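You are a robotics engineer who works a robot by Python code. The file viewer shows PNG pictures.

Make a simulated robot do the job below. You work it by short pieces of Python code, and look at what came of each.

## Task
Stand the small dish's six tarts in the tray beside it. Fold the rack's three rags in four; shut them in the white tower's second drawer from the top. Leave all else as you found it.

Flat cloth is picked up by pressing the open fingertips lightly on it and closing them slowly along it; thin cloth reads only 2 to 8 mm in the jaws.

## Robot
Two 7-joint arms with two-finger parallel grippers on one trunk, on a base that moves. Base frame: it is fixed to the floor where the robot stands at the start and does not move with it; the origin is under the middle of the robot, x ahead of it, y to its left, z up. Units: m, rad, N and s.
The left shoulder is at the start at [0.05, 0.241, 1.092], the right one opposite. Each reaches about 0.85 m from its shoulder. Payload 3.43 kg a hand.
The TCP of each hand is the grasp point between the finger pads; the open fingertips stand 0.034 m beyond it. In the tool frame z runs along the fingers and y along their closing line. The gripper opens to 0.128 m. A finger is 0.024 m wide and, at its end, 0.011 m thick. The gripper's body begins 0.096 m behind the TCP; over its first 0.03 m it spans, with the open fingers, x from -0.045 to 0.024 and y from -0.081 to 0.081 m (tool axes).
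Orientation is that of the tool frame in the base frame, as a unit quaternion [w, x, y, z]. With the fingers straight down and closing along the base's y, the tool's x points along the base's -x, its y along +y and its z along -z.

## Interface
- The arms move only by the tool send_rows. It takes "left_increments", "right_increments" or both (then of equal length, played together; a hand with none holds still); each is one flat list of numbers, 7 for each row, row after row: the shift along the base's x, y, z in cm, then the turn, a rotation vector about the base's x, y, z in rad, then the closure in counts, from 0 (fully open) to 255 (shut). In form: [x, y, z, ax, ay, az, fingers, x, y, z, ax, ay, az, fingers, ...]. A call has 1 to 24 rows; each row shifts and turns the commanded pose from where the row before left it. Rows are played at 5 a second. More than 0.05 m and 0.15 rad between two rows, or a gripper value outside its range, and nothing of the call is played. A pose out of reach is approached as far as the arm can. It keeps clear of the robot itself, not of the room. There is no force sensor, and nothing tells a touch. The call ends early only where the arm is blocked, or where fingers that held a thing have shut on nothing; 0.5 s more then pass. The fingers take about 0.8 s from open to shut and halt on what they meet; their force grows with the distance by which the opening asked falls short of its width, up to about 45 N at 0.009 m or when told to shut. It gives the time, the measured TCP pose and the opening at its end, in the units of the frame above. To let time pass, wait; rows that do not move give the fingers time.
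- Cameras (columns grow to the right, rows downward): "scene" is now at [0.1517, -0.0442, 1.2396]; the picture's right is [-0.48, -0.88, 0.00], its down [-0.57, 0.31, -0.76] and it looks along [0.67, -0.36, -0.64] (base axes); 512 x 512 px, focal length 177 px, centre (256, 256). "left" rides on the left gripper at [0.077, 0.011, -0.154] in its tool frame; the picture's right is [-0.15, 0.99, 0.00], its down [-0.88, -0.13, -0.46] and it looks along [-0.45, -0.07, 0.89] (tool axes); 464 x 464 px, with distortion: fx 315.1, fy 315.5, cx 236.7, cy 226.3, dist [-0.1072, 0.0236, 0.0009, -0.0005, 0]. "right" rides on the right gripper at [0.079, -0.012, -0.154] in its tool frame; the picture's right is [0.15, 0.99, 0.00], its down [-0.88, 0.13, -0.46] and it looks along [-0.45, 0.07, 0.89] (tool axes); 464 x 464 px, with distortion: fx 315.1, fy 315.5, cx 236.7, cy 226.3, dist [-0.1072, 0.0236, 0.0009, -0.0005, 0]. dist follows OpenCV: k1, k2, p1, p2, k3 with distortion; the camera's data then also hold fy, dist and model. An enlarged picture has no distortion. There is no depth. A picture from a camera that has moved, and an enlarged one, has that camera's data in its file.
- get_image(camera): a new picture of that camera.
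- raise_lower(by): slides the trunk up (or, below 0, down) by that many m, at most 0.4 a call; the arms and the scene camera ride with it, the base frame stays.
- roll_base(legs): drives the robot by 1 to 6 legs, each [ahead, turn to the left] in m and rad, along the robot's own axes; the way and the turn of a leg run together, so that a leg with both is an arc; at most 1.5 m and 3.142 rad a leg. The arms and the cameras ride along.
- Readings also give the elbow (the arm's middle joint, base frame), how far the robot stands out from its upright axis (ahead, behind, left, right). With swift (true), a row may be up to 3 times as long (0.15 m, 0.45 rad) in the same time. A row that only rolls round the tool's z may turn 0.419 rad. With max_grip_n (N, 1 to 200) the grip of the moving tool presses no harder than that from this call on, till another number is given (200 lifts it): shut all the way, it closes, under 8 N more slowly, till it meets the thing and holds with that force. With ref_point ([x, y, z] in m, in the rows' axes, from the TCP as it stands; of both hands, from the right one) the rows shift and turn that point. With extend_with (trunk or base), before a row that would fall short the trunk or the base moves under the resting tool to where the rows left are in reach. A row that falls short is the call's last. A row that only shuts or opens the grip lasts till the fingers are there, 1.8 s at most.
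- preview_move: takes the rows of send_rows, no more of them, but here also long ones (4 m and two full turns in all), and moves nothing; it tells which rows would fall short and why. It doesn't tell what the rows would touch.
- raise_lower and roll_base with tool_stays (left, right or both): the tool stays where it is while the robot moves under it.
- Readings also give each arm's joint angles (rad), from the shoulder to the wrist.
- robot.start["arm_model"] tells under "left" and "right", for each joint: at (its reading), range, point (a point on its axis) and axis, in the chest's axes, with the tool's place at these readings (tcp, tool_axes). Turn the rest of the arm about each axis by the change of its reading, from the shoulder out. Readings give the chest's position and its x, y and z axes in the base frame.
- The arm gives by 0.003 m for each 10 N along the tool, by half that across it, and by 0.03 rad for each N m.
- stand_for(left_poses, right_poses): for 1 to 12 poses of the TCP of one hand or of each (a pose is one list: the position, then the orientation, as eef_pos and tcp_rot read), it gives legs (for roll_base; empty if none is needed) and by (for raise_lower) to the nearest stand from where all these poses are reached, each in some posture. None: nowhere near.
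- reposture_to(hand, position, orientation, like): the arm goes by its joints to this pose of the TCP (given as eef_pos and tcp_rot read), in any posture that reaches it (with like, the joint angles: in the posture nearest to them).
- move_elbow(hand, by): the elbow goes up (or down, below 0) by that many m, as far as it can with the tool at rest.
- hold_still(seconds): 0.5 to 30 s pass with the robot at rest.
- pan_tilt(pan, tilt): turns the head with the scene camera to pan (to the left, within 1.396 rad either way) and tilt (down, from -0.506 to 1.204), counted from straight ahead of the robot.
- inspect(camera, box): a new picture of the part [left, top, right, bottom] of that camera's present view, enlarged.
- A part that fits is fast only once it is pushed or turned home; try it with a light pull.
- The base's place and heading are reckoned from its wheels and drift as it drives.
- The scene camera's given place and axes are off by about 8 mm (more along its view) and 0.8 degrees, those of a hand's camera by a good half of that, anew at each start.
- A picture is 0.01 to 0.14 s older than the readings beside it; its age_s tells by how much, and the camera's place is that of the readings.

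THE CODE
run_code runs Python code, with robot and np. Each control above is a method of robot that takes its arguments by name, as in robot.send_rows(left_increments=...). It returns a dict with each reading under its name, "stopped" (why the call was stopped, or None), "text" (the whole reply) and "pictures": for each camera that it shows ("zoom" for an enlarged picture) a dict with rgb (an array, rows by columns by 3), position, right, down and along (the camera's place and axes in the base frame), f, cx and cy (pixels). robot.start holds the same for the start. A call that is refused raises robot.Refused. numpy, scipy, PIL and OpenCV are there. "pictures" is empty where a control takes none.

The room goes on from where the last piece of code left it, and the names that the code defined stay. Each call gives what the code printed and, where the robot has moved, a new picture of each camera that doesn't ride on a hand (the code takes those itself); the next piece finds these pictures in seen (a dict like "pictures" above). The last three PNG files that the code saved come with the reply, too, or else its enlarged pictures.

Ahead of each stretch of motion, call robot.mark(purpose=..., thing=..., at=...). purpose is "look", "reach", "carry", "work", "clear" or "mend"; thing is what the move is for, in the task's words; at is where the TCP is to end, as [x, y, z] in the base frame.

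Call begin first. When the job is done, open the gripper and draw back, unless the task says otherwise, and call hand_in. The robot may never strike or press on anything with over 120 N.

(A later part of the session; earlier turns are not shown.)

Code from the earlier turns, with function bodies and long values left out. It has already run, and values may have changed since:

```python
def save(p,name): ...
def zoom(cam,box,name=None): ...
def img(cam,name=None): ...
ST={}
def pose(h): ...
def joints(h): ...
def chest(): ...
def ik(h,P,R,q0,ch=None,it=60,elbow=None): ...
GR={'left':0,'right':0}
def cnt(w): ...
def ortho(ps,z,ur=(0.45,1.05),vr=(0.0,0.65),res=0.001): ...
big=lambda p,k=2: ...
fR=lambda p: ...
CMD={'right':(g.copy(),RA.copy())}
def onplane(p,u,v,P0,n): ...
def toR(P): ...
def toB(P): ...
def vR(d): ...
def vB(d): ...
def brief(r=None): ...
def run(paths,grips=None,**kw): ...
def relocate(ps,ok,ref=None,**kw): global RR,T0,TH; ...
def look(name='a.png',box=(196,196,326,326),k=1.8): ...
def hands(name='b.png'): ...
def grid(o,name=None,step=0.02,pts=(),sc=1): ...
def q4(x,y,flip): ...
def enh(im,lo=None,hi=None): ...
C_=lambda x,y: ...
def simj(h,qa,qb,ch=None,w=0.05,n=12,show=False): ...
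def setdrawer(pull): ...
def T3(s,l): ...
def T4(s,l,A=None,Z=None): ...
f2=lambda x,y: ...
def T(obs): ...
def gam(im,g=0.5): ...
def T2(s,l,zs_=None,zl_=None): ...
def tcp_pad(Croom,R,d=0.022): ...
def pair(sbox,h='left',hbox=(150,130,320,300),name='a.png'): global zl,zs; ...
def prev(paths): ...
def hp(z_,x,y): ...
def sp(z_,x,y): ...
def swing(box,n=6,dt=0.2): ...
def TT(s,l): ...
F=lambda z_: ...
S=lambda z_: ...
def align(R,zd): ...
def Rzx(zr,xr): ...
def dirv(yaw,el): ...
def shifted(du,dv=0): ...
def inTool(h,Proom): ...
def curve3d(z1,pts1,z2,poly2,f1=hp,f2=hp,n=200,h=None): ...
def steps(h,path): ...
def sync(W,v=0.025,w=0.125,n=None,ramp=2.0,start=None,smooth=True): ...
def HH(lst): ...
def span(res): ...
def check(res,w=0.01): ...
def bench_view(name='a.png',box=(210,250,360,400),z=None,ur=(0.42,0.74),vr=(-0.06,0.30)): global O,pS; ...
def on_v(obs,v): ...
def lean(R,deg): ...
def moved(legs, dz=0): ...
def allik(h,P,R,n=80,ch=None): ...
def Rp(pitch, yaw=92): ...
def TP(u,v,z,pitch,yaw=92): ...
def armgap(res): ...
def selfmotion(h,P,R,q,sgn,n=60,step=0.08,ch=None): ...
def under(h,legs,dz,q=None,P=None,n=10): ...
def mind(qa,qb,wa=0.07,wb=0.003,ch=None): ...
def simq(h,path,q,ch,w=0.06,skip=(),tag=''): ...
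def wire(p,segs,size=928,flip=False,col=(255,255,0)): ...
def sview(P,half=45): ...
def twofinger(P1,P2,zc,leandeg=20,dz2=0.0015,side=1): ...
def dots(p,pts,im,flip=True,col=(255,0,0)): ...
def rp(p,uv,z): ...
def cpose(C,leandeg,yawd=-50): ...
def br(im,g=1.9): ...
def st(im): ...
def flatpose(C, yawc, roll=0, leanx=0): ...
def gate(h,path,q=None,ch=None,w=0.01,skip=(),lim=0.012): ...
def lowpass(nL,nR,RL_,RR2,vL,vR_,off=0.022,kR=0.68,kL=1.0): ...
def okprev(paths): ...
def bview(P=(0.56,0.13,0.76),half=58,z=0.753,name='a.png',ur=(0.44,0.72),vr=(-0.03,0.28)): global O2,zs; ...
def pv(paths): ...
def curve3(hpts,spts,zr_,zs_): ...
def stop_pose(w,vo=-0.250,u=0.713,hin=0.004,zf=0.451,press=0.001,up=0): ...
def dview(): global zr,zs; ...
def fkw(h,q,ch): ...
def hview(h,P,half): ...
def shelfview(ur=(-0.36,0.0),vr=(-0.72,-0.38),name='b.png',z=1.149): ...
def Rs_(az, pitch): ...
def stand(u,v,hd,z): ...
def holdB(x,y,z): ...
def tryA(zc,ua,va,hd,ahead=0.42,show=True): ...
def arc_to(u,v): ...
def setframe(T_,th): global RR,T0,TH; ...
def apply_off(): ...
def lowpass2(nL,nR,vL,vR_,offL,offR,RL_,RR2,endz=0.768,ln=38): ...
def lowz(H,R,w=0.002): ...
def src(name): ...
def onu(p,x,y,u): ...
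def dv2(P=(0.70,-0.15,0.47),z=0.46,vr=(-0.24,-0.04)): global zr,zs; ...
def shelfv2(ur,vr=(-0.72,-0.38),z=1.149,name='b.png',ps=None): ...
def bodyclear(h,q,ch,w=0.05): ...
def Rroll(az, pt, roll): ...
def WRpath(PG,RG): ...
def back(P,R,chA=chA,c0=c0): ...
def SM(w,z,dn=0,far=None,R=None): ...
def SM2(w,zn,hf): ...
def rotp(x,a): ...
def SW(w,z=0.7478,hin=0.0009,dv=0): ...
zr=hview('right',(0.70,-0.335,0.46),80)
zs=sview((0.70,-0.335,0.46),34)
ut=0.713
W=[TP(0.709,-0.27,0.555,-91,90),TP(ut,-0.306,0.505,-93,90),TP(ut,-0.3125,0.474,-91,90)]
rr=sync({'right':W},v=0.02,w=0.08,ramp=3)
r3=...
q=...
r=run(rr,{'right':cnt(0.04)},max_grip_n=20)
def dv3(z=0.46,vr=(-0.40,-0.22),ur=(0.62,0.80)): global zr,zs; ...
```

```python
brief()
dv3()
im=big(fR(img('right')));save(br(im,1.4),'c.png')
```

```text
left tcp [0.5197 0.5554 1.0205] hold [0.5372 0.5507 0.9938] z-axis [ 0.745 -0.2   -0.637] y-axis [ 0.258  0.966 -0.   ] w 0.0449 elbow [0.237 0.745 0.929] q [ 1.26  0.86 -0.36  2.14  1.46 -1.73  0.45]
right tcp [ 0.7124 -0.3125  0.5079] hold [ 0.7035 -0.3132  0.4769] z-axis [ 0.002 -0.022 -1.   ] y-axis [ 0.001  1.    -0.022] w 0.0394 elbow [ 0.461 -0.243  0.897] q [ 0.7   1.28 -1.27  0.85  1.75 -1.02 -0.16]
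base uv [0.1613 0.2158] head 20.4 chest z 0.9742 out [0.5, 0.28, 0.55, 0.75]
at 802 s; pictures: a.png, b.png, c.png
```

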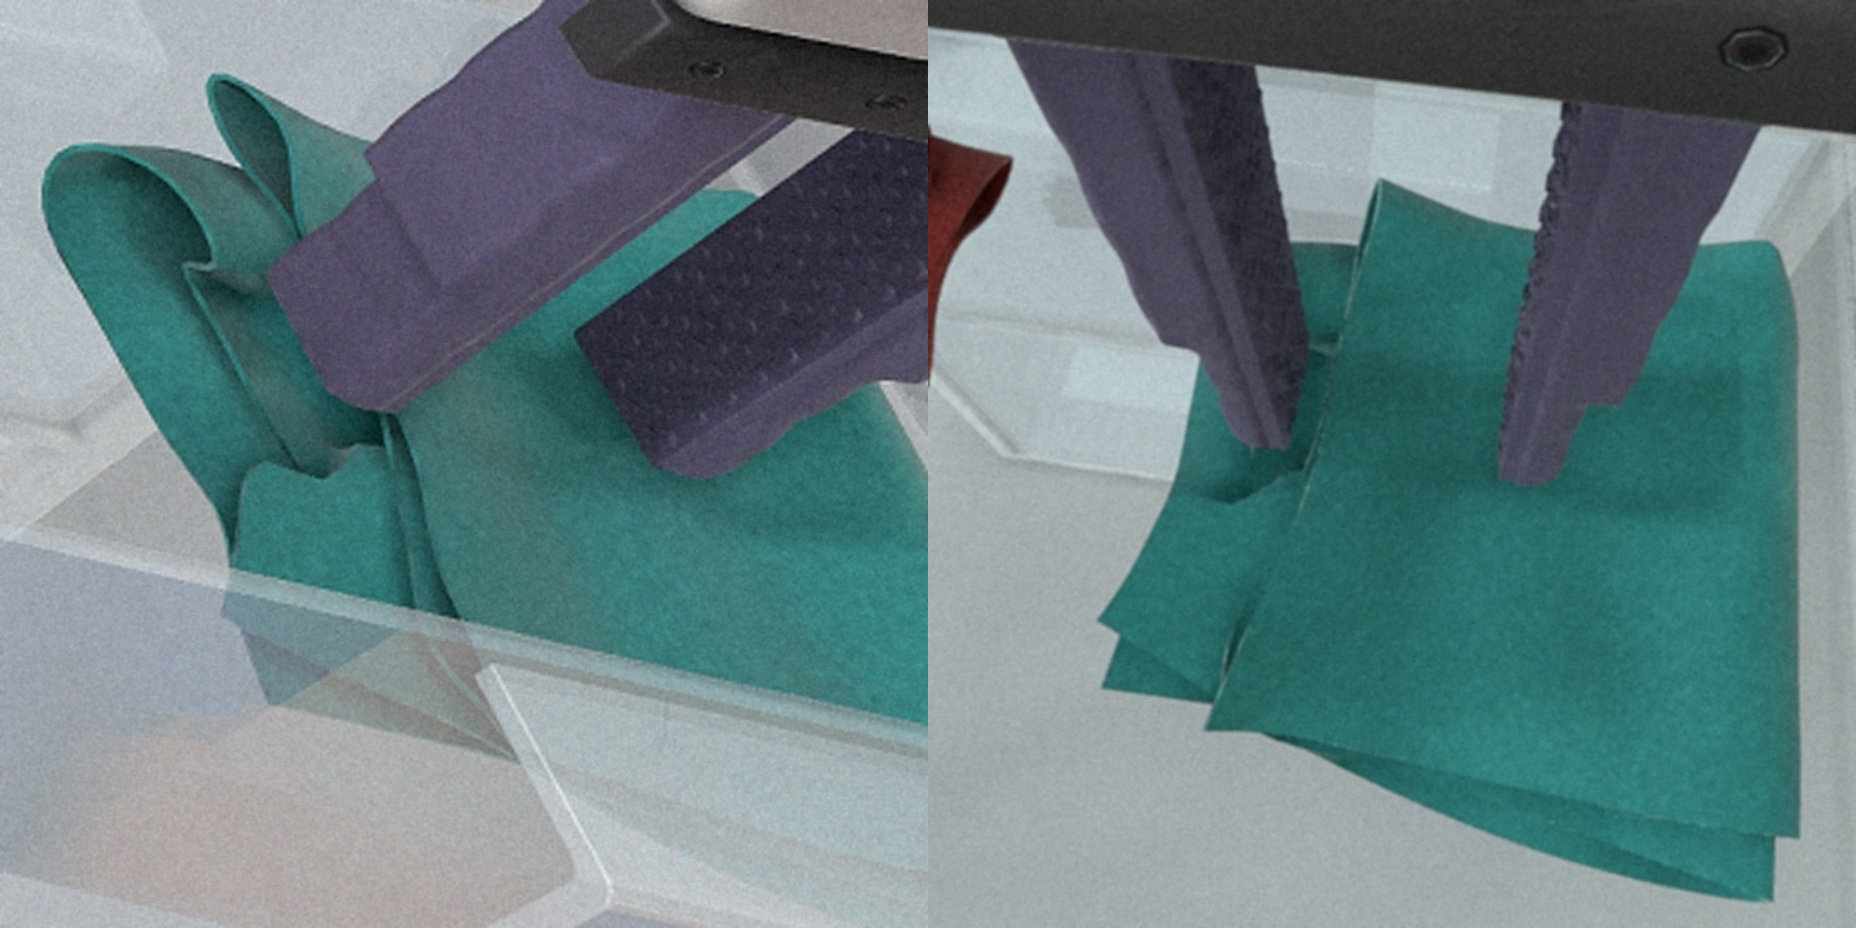

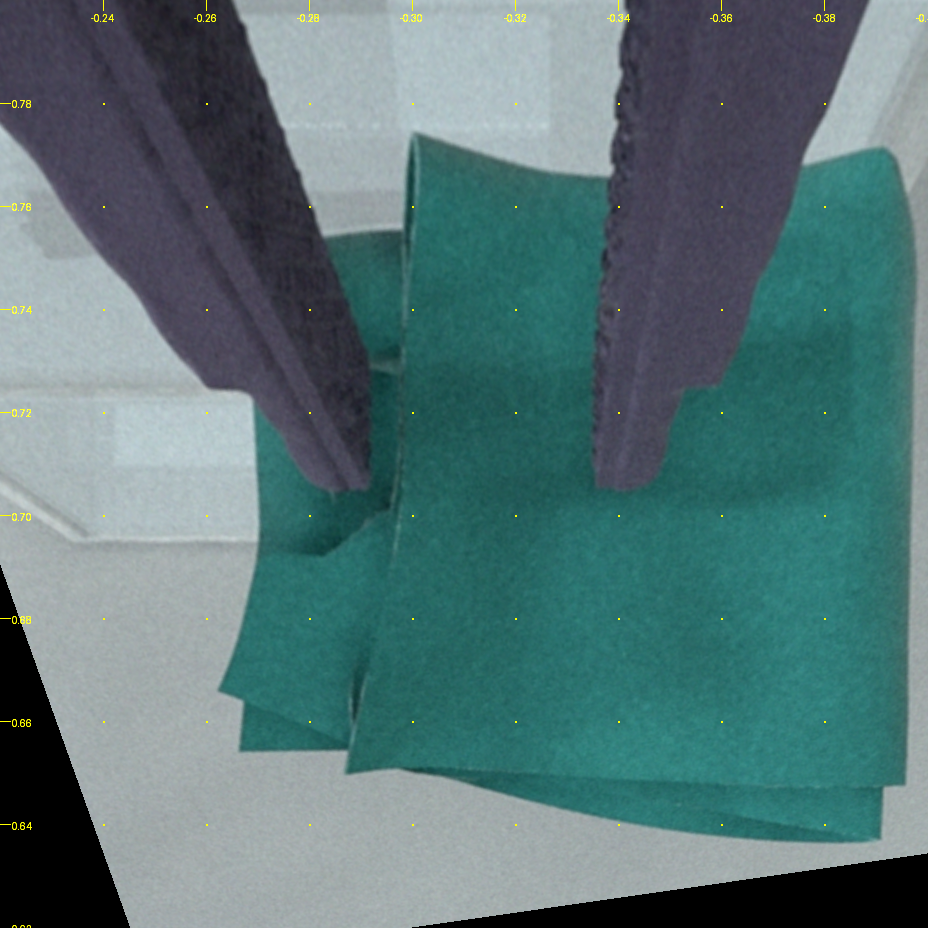

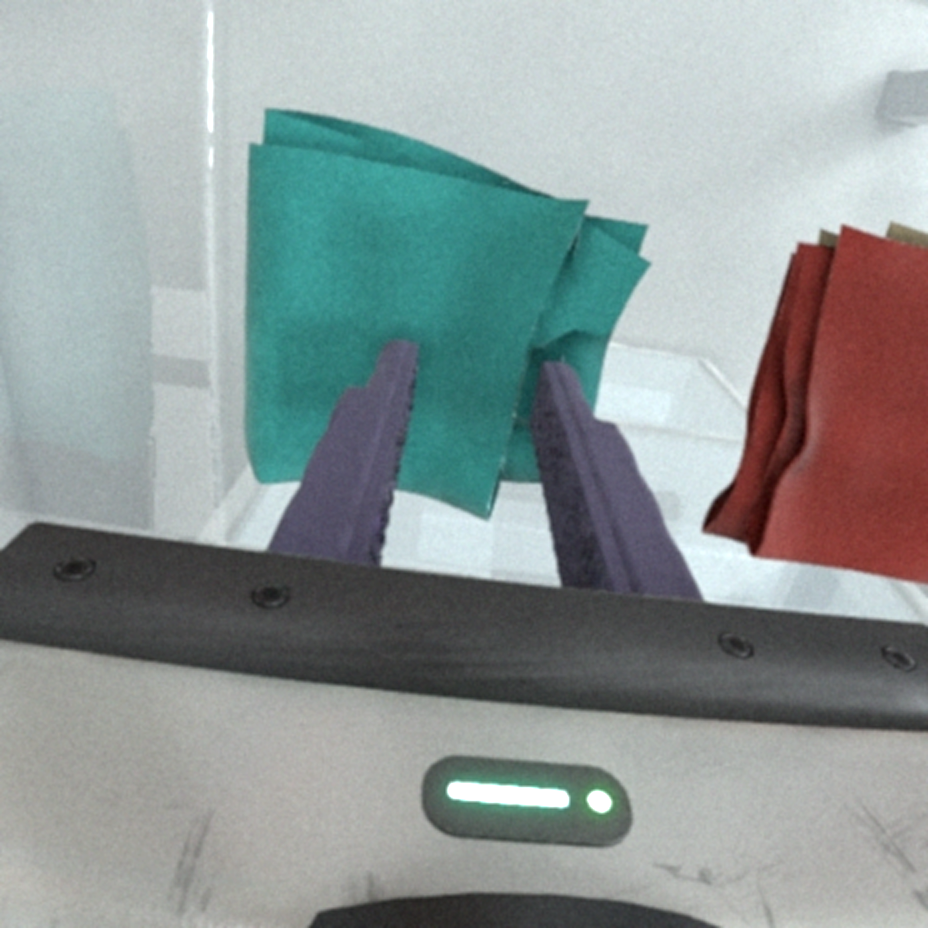

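```python
robot.mark(purpose='mend',thing='teal rag',at=list(map(float,TP(0.713,-0.3135,0.4555,-90.5,90)[0])))
P=sync({'right':[TP(0.713,-0.3135,0.4555,-90.5,90)]},v=0.006,w=0.05)
print(len(P['right']))
try:
    gate('right',P['right'],w=0.04,skip=('dfloor',),lim=0.008)
    r=run(P)
    print(r['stopped'],(vR(pose('right')[0]-CMD['right'][0])*1000).round(1),ST['right_width'])
    dv3()
except AssertionError as e: print(e)
```

```text
5
right err 0.0 q [ 0.69  1.22 -1.26  0.74  1.79 -1.01 -0.23] [('dfloor', 'r.finger', 0.007), ('dright', 'r.body', 0.021), ('dfront', 'r.cam', 0.039)]
too close
at 802 s; pictures: none, as the robot has not moved
```

```python
print(src('clear'));print(src('worst'));print(src('Rp'));print(src('cnt'));print(GR)
import linecache
ks=sorted([k for k in linecache.cache if k.startswith('code')],key=lambda k:int(k[4:]) if k[4:].isdigit() else -1)
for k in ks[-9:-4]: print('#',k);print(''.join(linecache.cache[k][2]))
```

```text
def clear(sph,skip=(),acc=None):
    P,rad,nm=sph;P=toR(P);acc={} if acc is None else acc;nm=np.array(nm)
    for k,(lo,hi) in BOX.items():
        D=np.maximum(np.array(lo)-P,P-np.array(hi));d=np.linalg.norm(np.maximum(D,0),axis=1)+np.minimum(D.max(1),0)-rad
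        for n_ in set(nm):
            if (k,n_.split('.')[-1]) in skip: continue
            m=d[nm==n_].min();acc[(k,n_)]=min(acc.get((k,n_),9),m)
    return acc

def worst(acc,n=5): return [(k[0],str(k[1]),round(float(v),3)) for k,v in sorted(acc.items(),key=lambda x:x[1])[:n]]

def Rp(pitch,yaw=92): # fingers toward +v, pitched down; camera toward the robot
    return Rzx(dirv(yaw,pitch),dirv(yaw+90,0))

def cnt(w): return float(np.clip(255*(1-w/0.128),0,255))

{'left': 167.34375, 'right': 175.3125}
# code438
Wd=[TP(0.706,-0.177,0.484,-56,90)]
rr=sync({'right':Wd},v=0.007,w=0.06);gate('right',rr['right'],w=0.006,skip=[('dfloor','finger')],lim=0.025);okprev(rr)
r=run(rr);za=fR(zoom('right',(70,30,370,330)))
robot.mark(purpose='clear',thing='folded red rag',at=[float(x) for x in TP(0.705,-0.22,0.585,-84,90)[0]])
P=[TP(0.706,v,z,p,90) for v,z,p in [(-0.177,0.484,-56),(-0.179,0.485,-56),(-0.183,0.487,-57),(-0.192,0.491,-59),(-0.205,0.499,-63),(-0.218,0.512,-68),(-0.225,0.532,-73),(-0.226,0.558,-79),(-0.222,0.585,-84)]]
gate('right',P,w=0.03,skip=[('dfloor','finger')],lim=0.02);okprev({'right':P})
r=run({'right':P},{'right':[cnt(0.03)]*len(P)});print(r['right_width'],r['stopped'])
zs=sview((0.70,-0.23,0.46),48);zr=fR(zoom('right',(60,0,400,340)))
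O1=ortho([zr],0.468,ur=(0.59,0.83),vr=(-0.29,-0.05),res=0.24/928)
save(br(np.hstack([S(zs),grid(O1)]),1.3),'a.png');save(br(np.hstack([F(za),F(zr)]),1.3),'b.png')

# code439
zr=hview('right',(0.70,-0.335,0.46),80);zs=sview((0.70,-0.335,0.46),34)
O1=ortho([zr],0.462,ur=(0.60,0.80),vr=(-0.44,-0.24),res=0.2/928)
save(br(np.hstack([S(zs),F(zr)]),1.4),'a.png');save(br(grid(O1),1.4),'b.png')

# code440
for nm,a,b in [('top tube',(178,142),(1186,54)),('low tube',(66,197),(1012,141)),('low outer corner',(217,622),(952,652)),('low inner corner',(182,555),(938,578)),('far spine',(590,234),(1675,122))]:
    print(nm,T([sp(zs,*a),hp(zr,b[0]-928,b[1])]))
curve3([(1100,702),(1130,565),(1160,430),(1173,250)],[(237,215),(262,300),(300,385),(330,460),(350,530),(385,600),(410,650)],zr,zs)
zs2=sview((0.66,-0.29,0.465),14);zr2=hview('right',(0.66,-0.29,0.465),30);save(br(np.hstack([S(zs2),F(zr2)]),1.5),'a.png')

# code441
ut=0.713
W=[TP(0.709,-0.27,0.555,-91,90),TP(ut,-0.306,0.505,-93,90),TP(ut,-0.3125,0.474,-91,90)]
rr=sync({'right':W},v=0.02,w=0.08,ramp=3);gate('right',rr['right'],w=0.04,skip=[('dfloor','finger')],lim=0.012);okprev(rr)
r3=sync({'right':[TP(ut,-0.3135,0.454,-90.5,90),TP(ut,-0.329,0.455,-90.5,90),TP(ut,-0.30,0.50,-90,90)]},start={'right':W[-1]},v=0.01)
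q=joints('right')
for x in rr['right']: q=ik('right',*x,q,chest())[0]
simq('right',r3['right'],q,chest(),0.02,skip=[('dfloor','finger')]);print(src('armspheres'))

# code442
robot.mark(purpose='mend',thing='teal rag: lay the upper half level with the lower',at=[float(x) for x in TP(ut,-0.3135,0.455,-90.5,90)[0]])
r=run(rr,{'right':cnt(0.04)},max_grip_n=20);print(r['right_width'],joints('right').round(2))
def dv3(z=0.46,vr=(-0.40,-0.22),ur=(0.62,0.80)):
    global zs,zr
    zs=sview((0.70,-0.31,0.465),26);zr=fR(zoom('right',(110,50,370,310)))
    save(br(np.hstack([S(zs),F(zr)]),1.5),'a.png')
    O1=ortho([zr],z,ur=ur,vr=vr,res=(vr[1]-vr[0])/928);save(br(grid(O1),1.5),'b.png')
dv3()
at 802 s; pictures: none, as the robot has not moved
```

```python
SK=[('dfloor','finger')]
gate('right',P['right'],w=0.04,skip=SK,lim=0.012)
r=run(P)
print(r['stopped'],(vR(pose('right')[0]-CMD['right'][0])*1000).round(1),ST['right_width'])
dv3()
```

```text
right err 0.0 q [ 0.69  1.22 -1.26  0.74  1.79 -1.01 -0.23] [('dright', 'r.body', 0.021), ('dfront', 'r.cam', 0.039), ('dhandle', 'r.cam', 0.044)]
None [ 0.2  0.2 -0.3] 0.0394
at 803 s; pictures: scene, a.png, b.png
```

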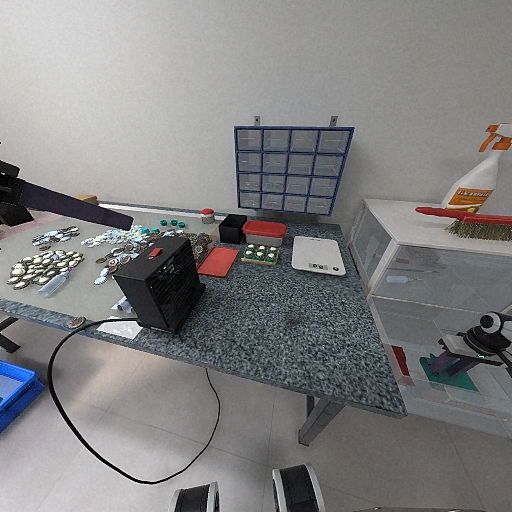

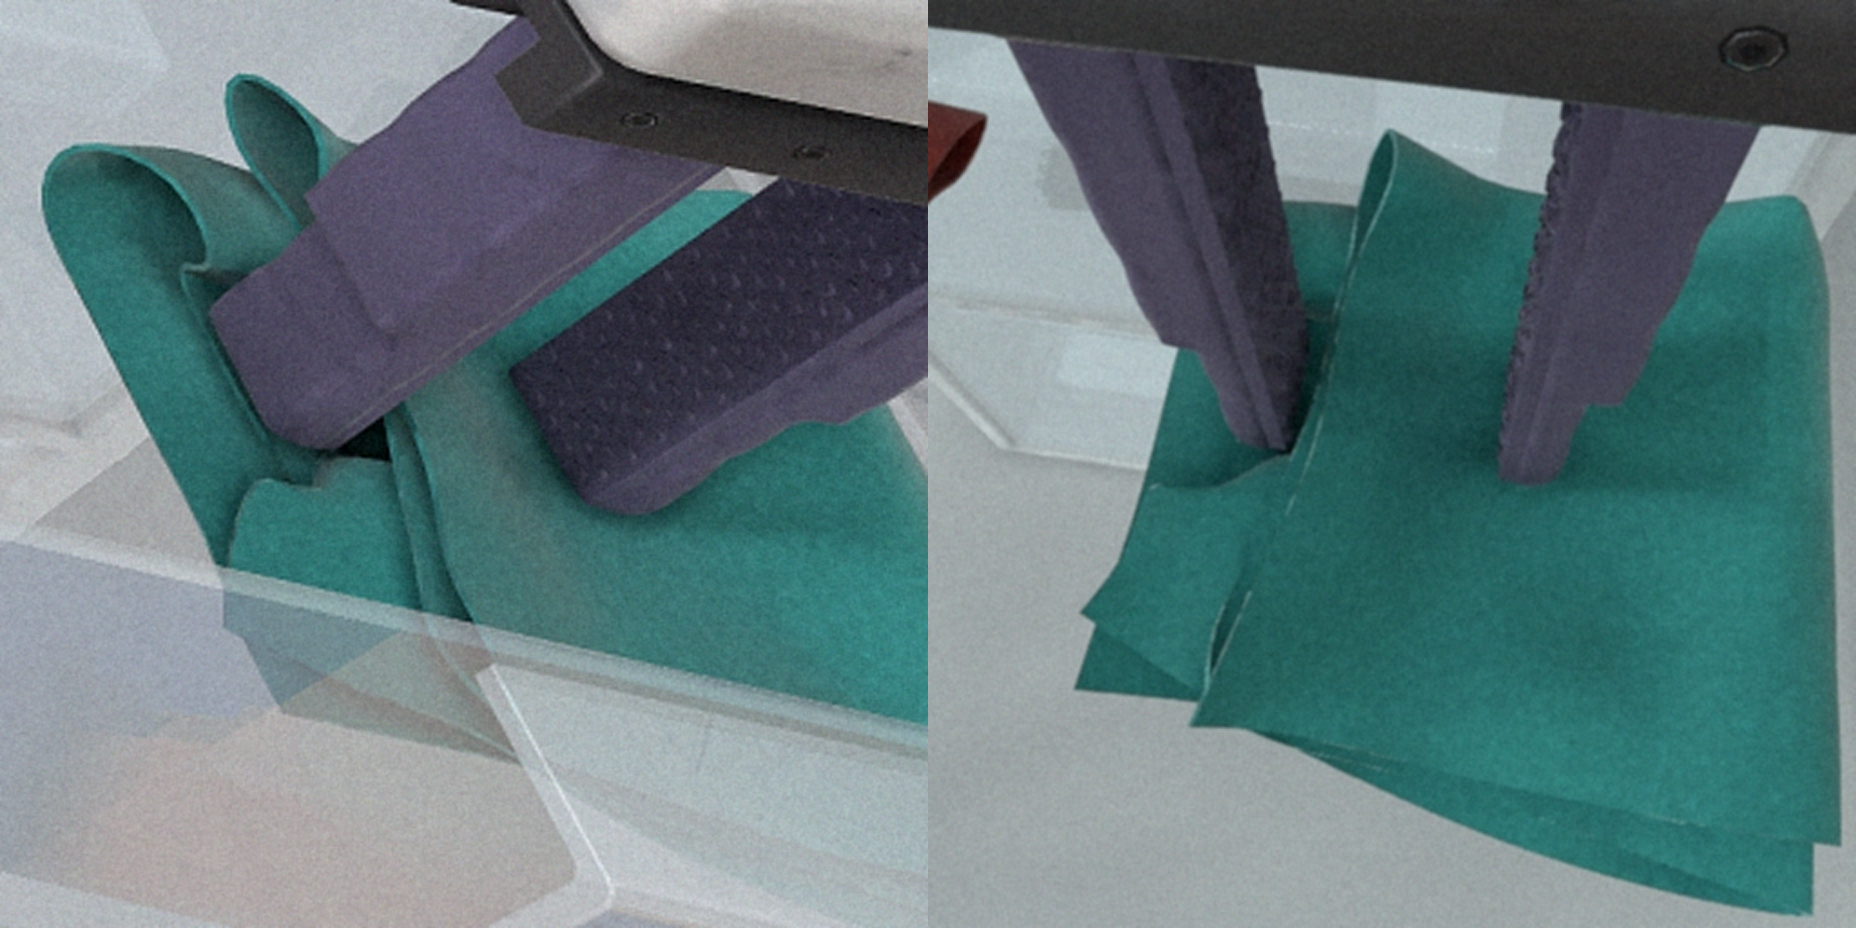

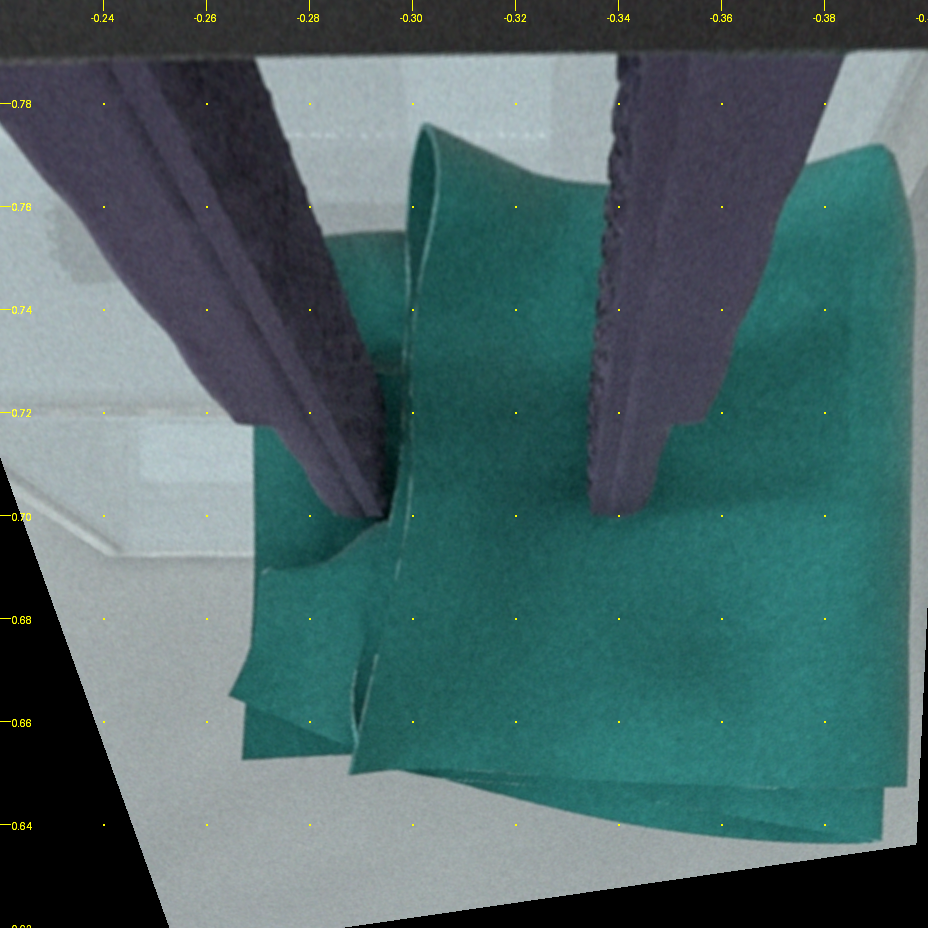

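```python
ws=[0.036,0.032,0.028,0.024,0.020]
P=[TP(0.713,-0.3135+0.0004*(i+1),0.4545,-90.5,90) for i in range(len(ws))]
r=run({'right':P},{'right':[cnt(w) for w in ws]})
print(r['stopped'],(vR(pose('right')[0]-CMD['right'][0])*1000).round(1),ST['right_width'])
dv3()
```

```text
None [-0.6 -0.1  0.2] 0.0196
at 806 s; pictures: scene, a.png, b.png
```

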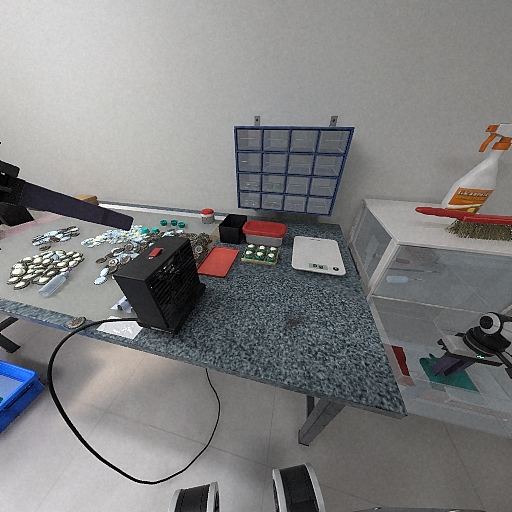

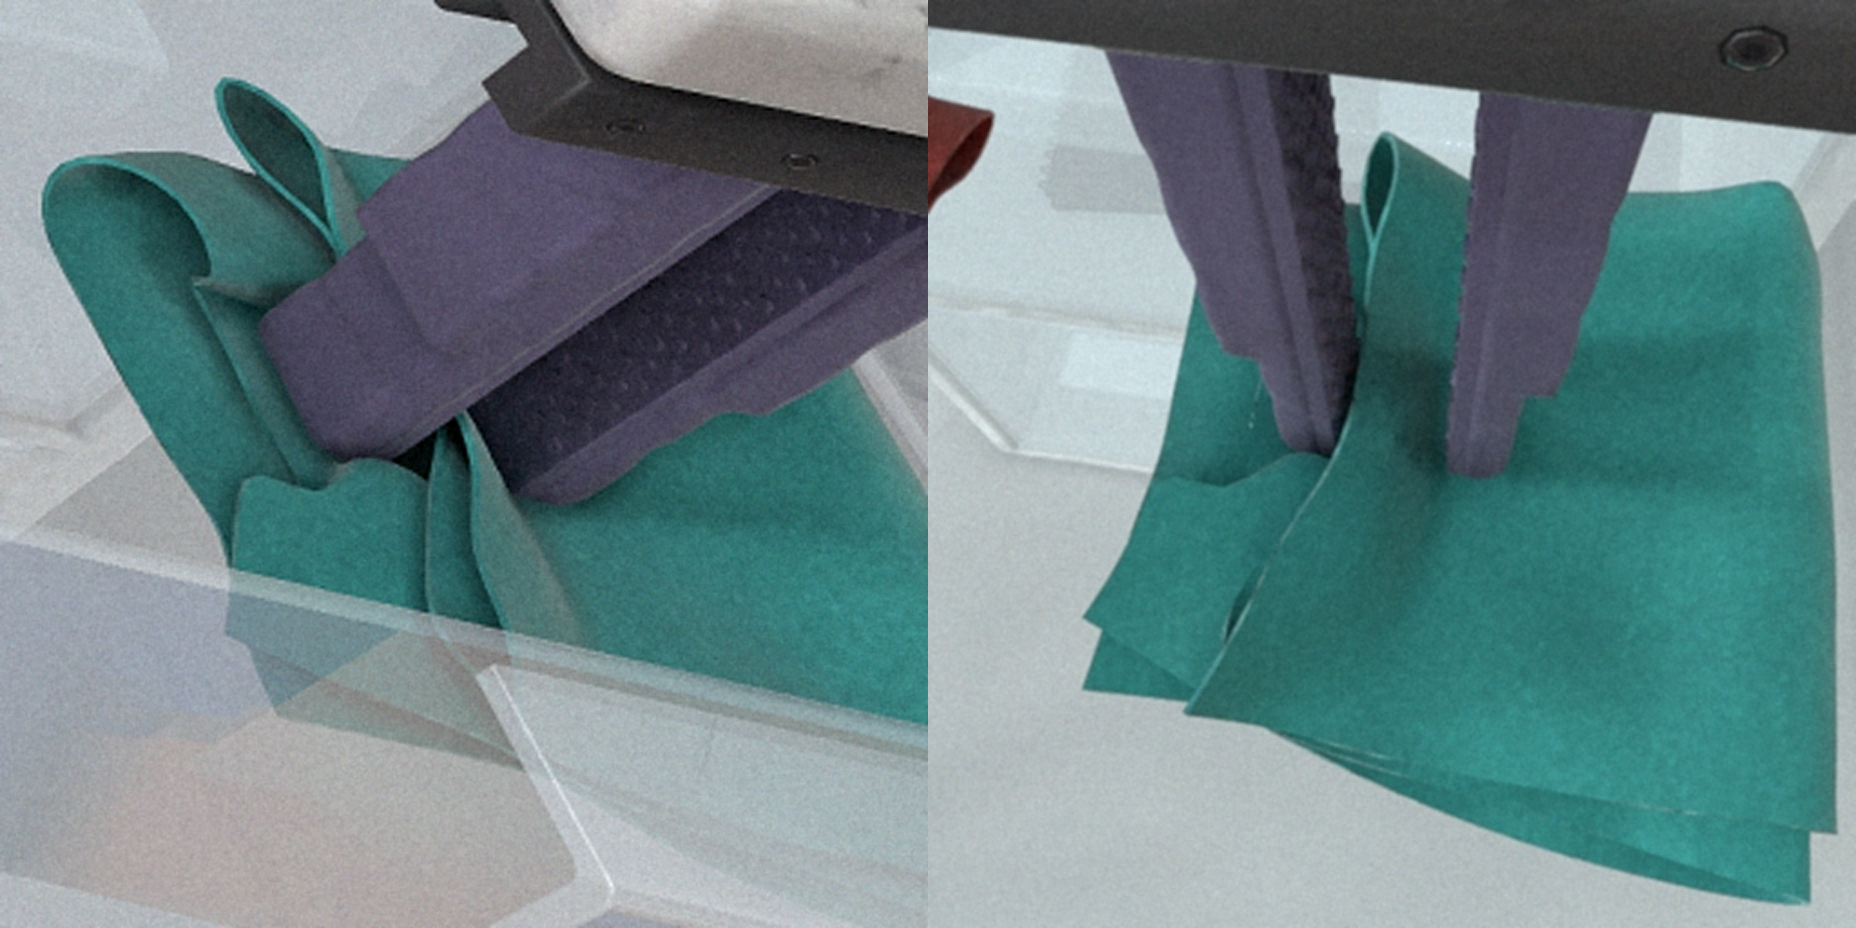

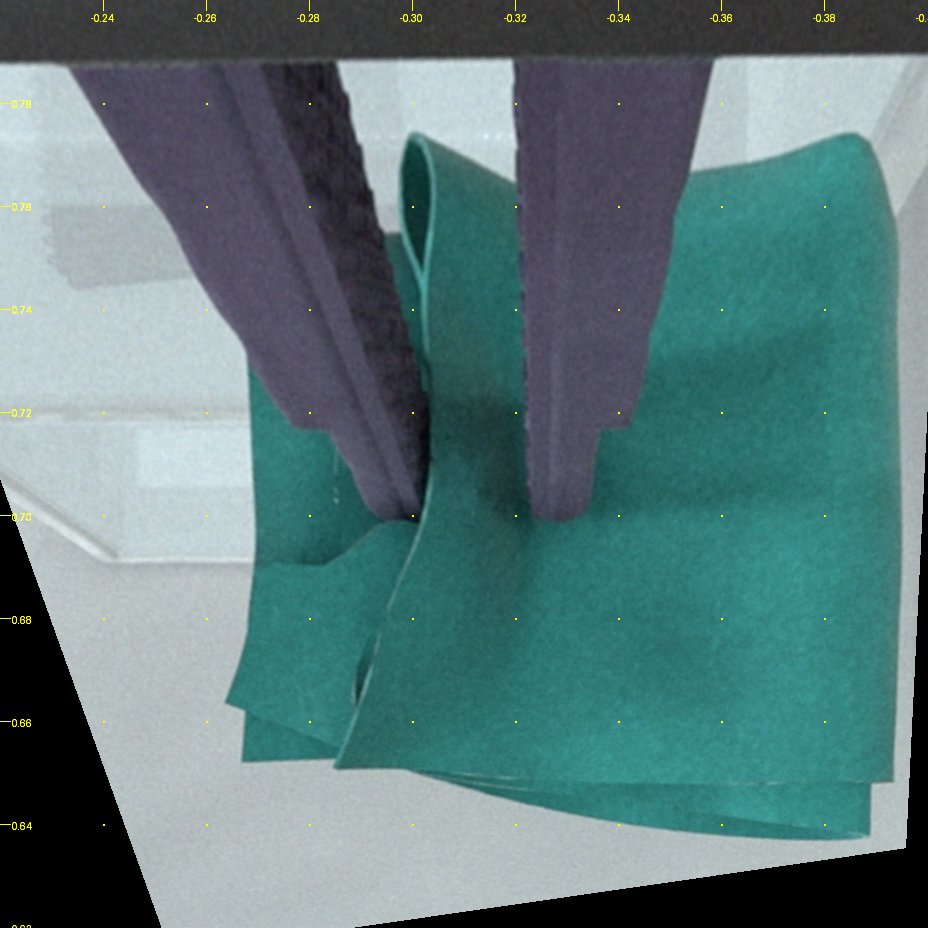

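```python
ws=[0.016,0.012,0.008,0.004,0.0,0.0]
P=[TP(0.713,-0.3115+0.0007*min(i+1,5),0.4545+0.0002*min(i+1,5),-90.5,90) for i in range(len(ws))]
r=run({'right':P},{'right':[cnt(w) for w in ws]},max_grip_n=22)
print(r['stopped'],(vR(pose('right')[0]-CMD['right'][0])*1000).round(1),ST['right_width'])
dv3()
```

```text
right off by mm [-0.5 -0.3  1.3]
None [-0.5 -0.3  1.3] 0.0034
at 809 s; pictures: scene, a.png, b.png
```

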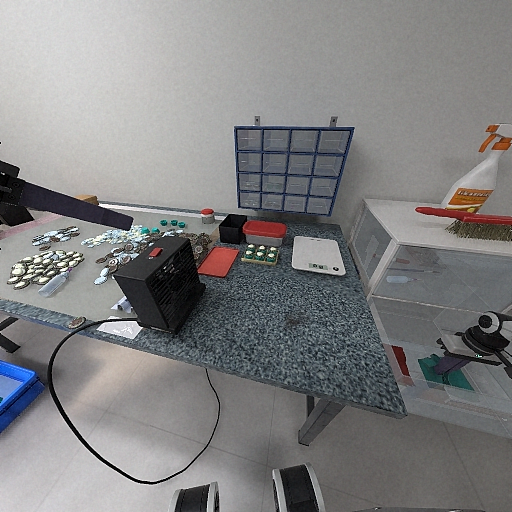

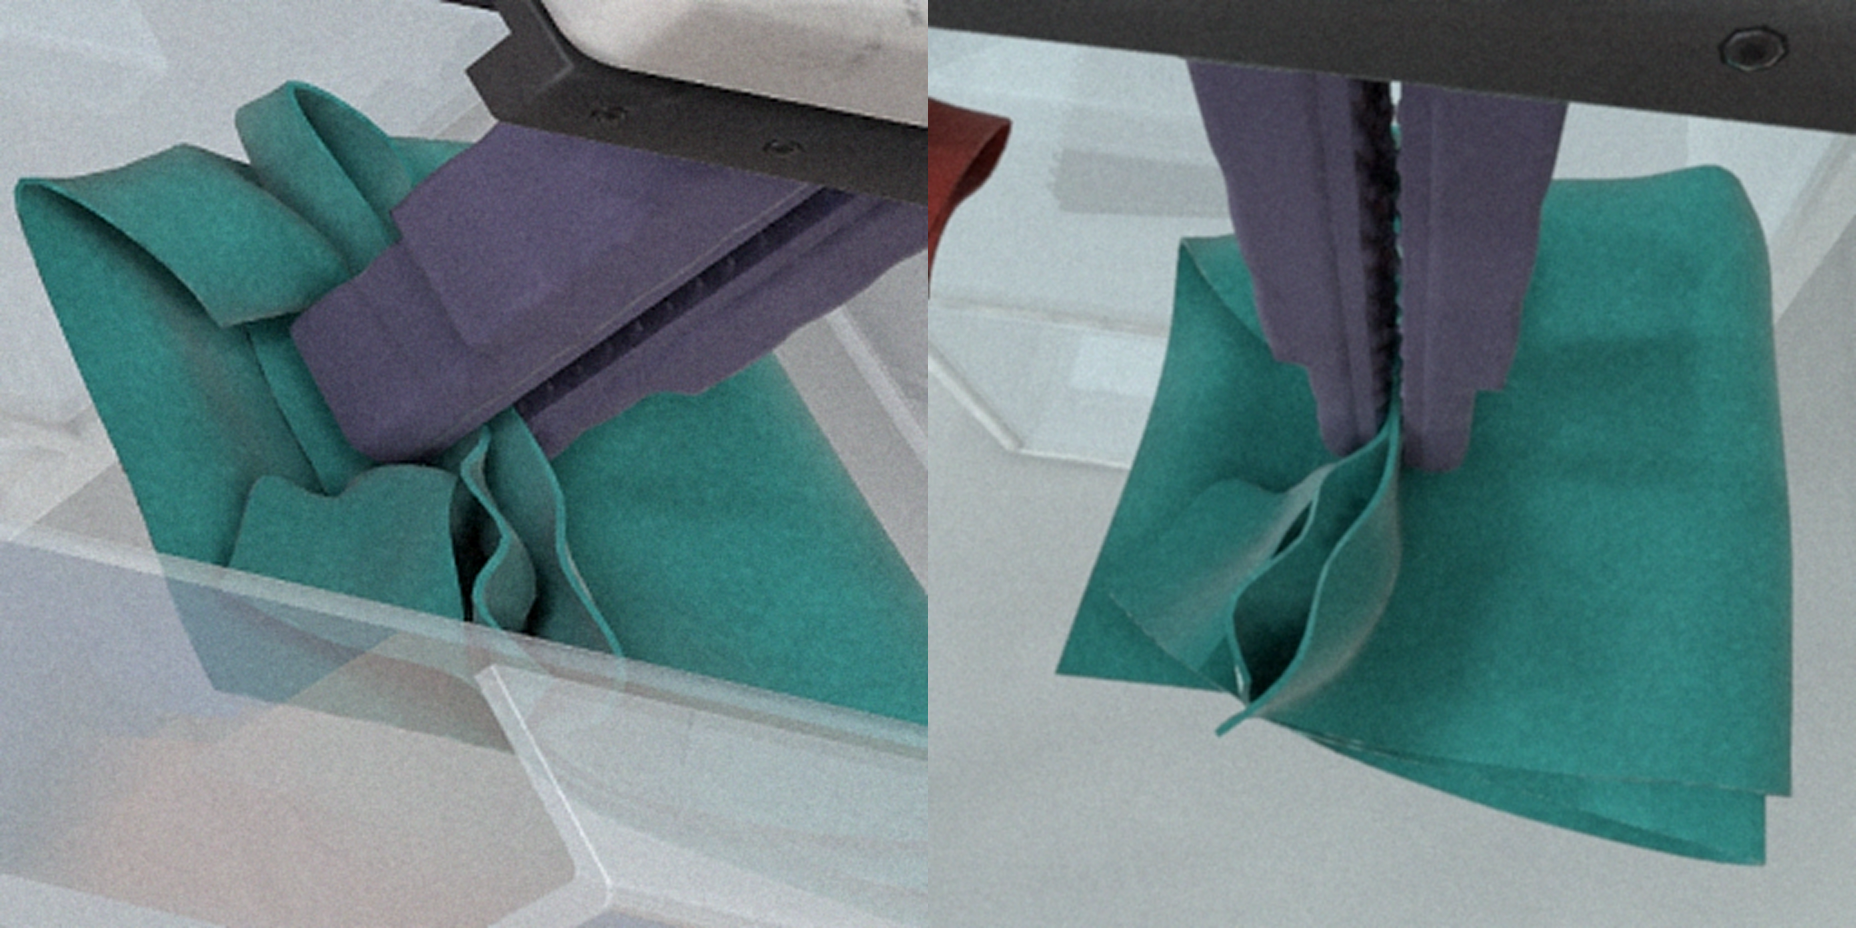

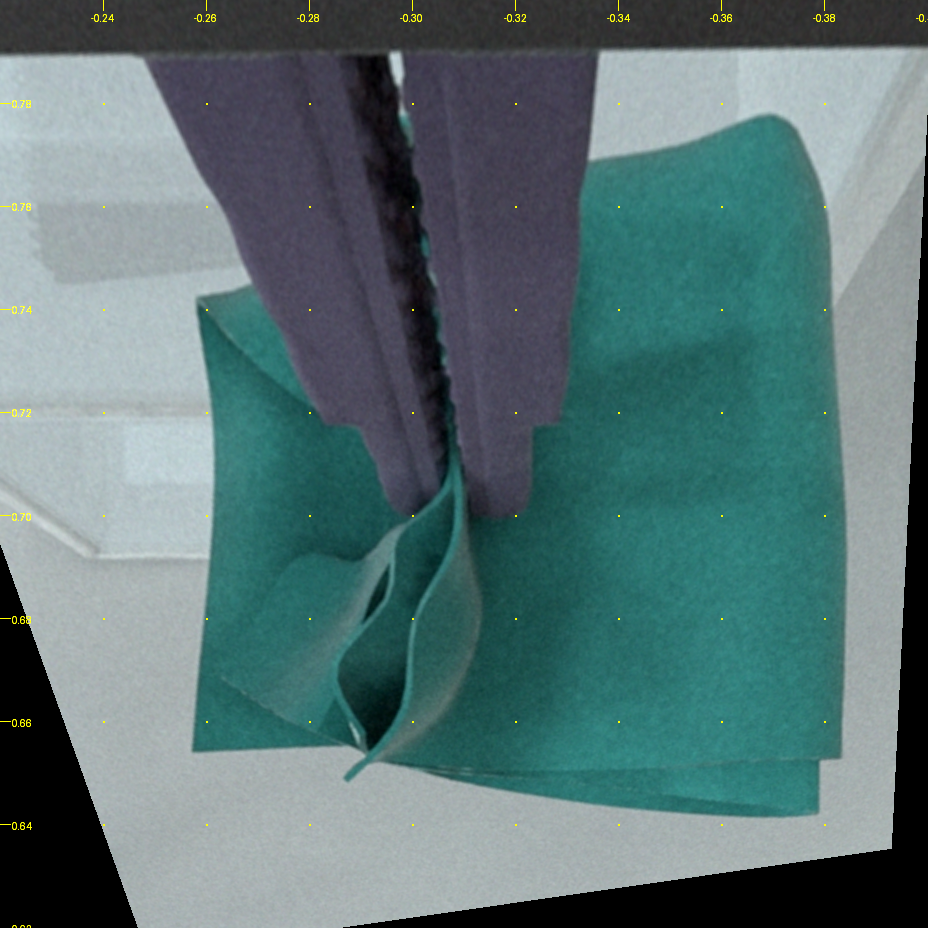

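```python
z1=sview((0.705,-0.305,0.46),12);z2=hview('right',(0.695,-0.305,0.462),36)
save(br(np.hstack([S(z1),F(z2)]),1.8),'a.png')
```

```text
at 809 s; pictures: a.png
```

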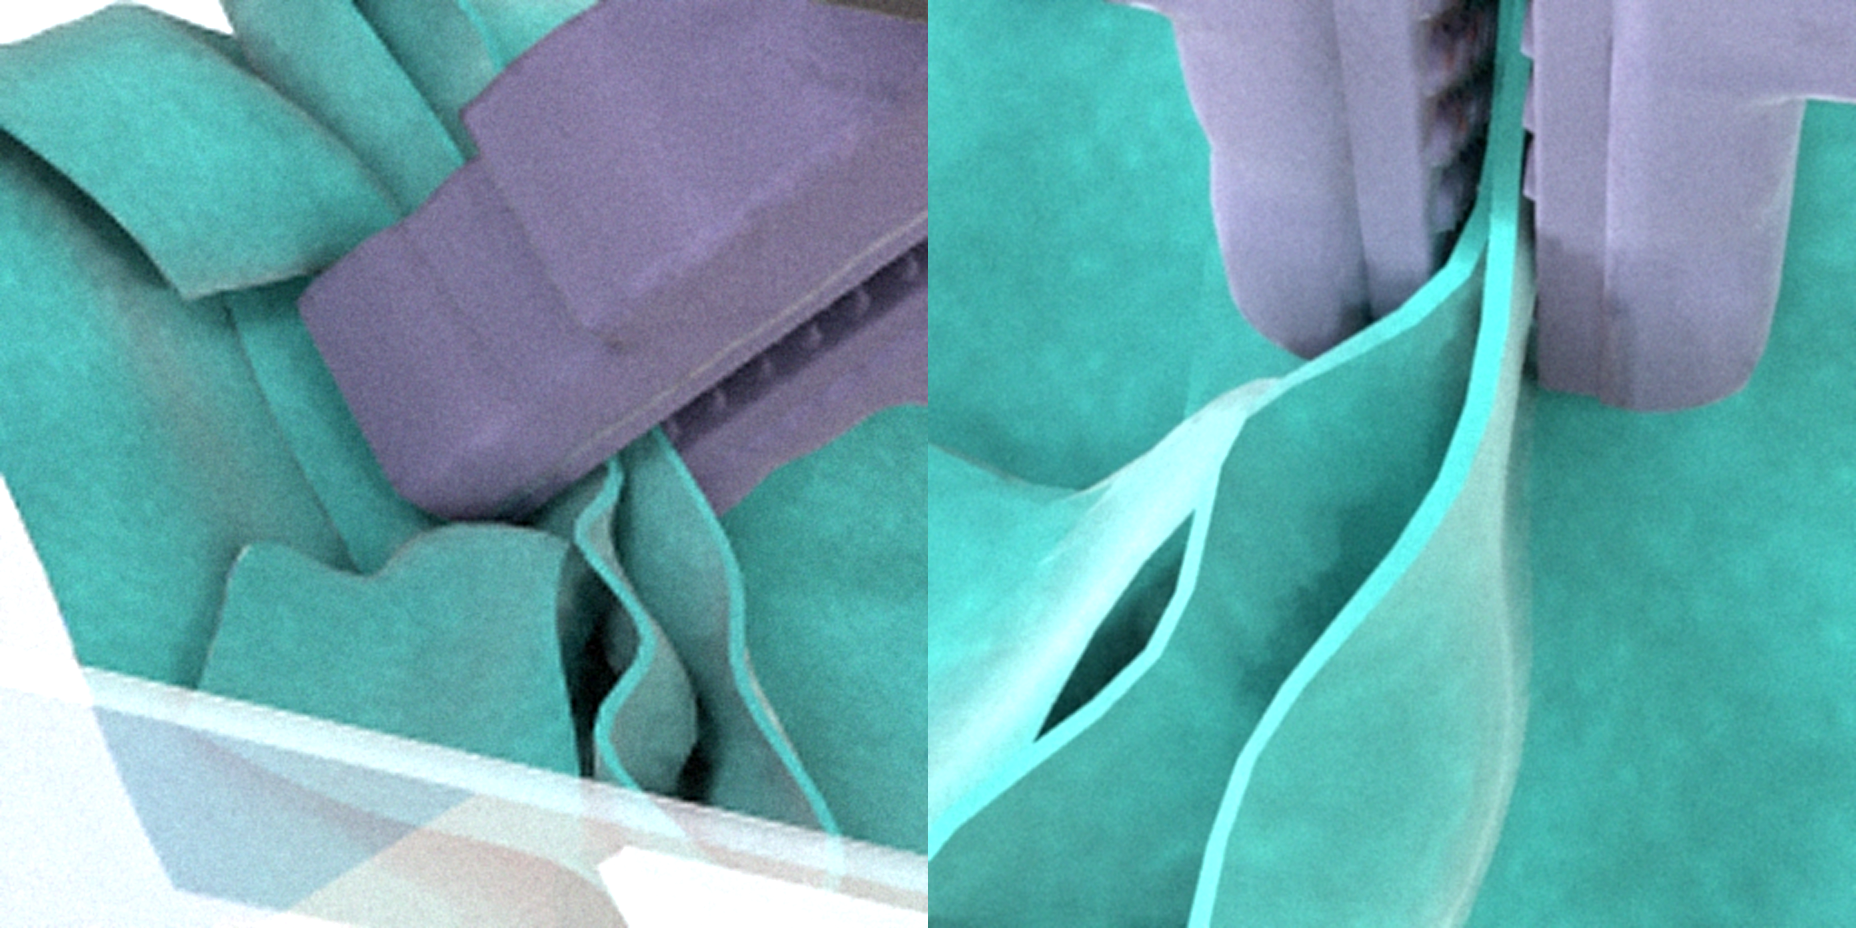

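```python
P=sync({'right':[TP(0.713,-0.310,0.480,-90.5,90)]},v=0.006,w=0.05)
r=run(P)
print(r['stopped'],ST['right_width'])
dv3()
```

```text
None 0.0034
at 810 s; pictures: scene, a.png, b.png
```

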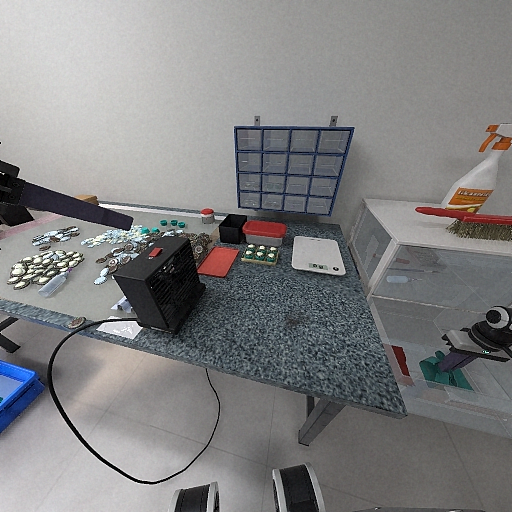

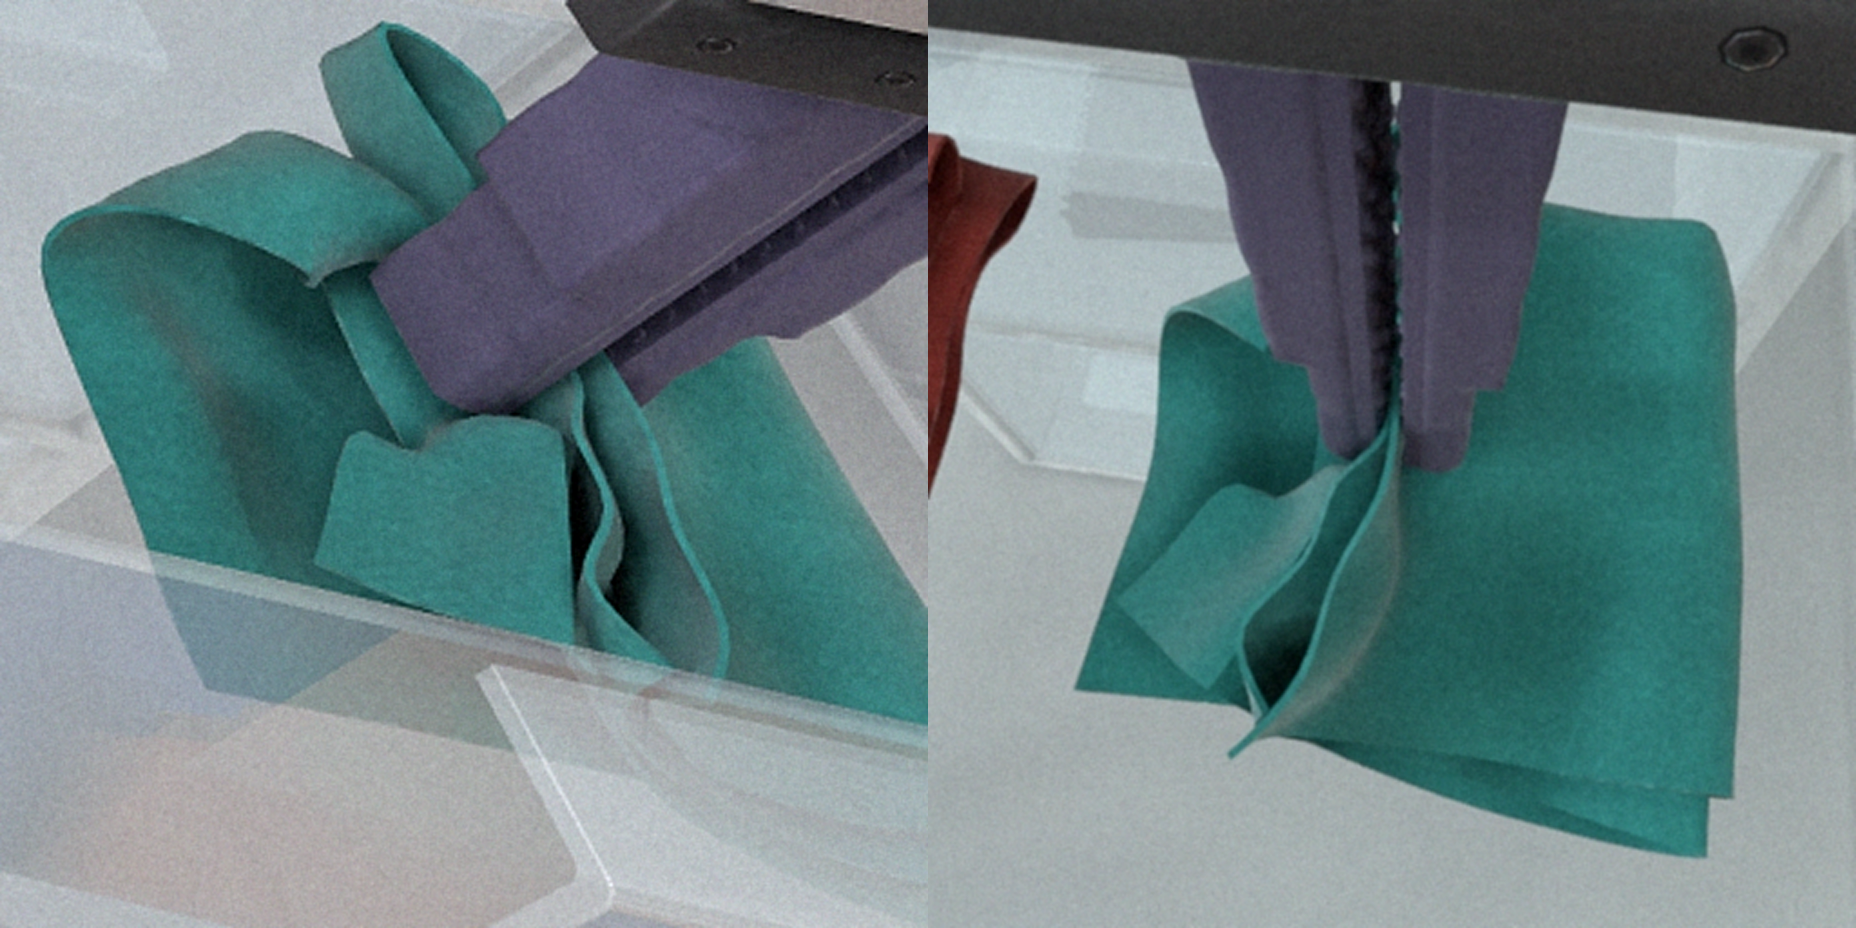

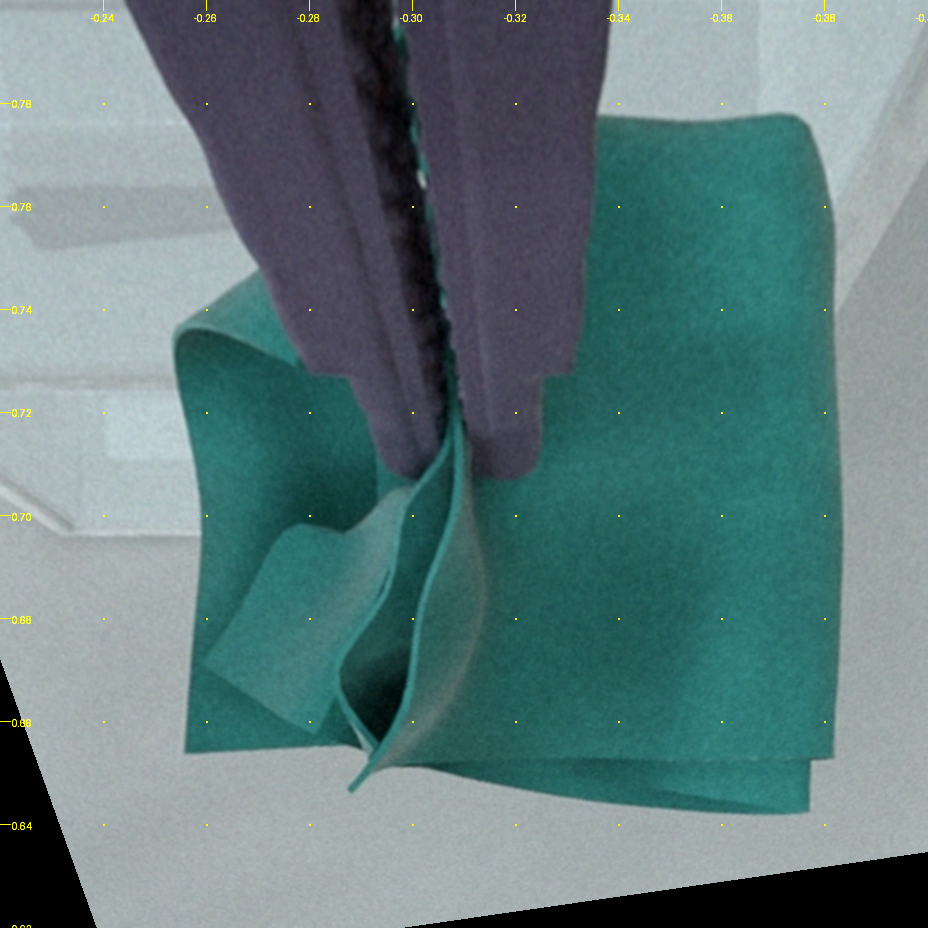

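```python
P=[TP(0.713,-0.308,z,-90.5,90) for z in (0.476,0.471,0.468,0.467,0.467,0.467,0.467)]
r=run({'right':P},{'right':[255,255,255,cnt(0.012),cnt(0.012),cnt(0.012),cnt(0.012)]})
print(r['stopped'],ST['right_width'])
dv3()
```

```text
None 0.0124
at 812 s; pictures: scene, a.png, b.png
```

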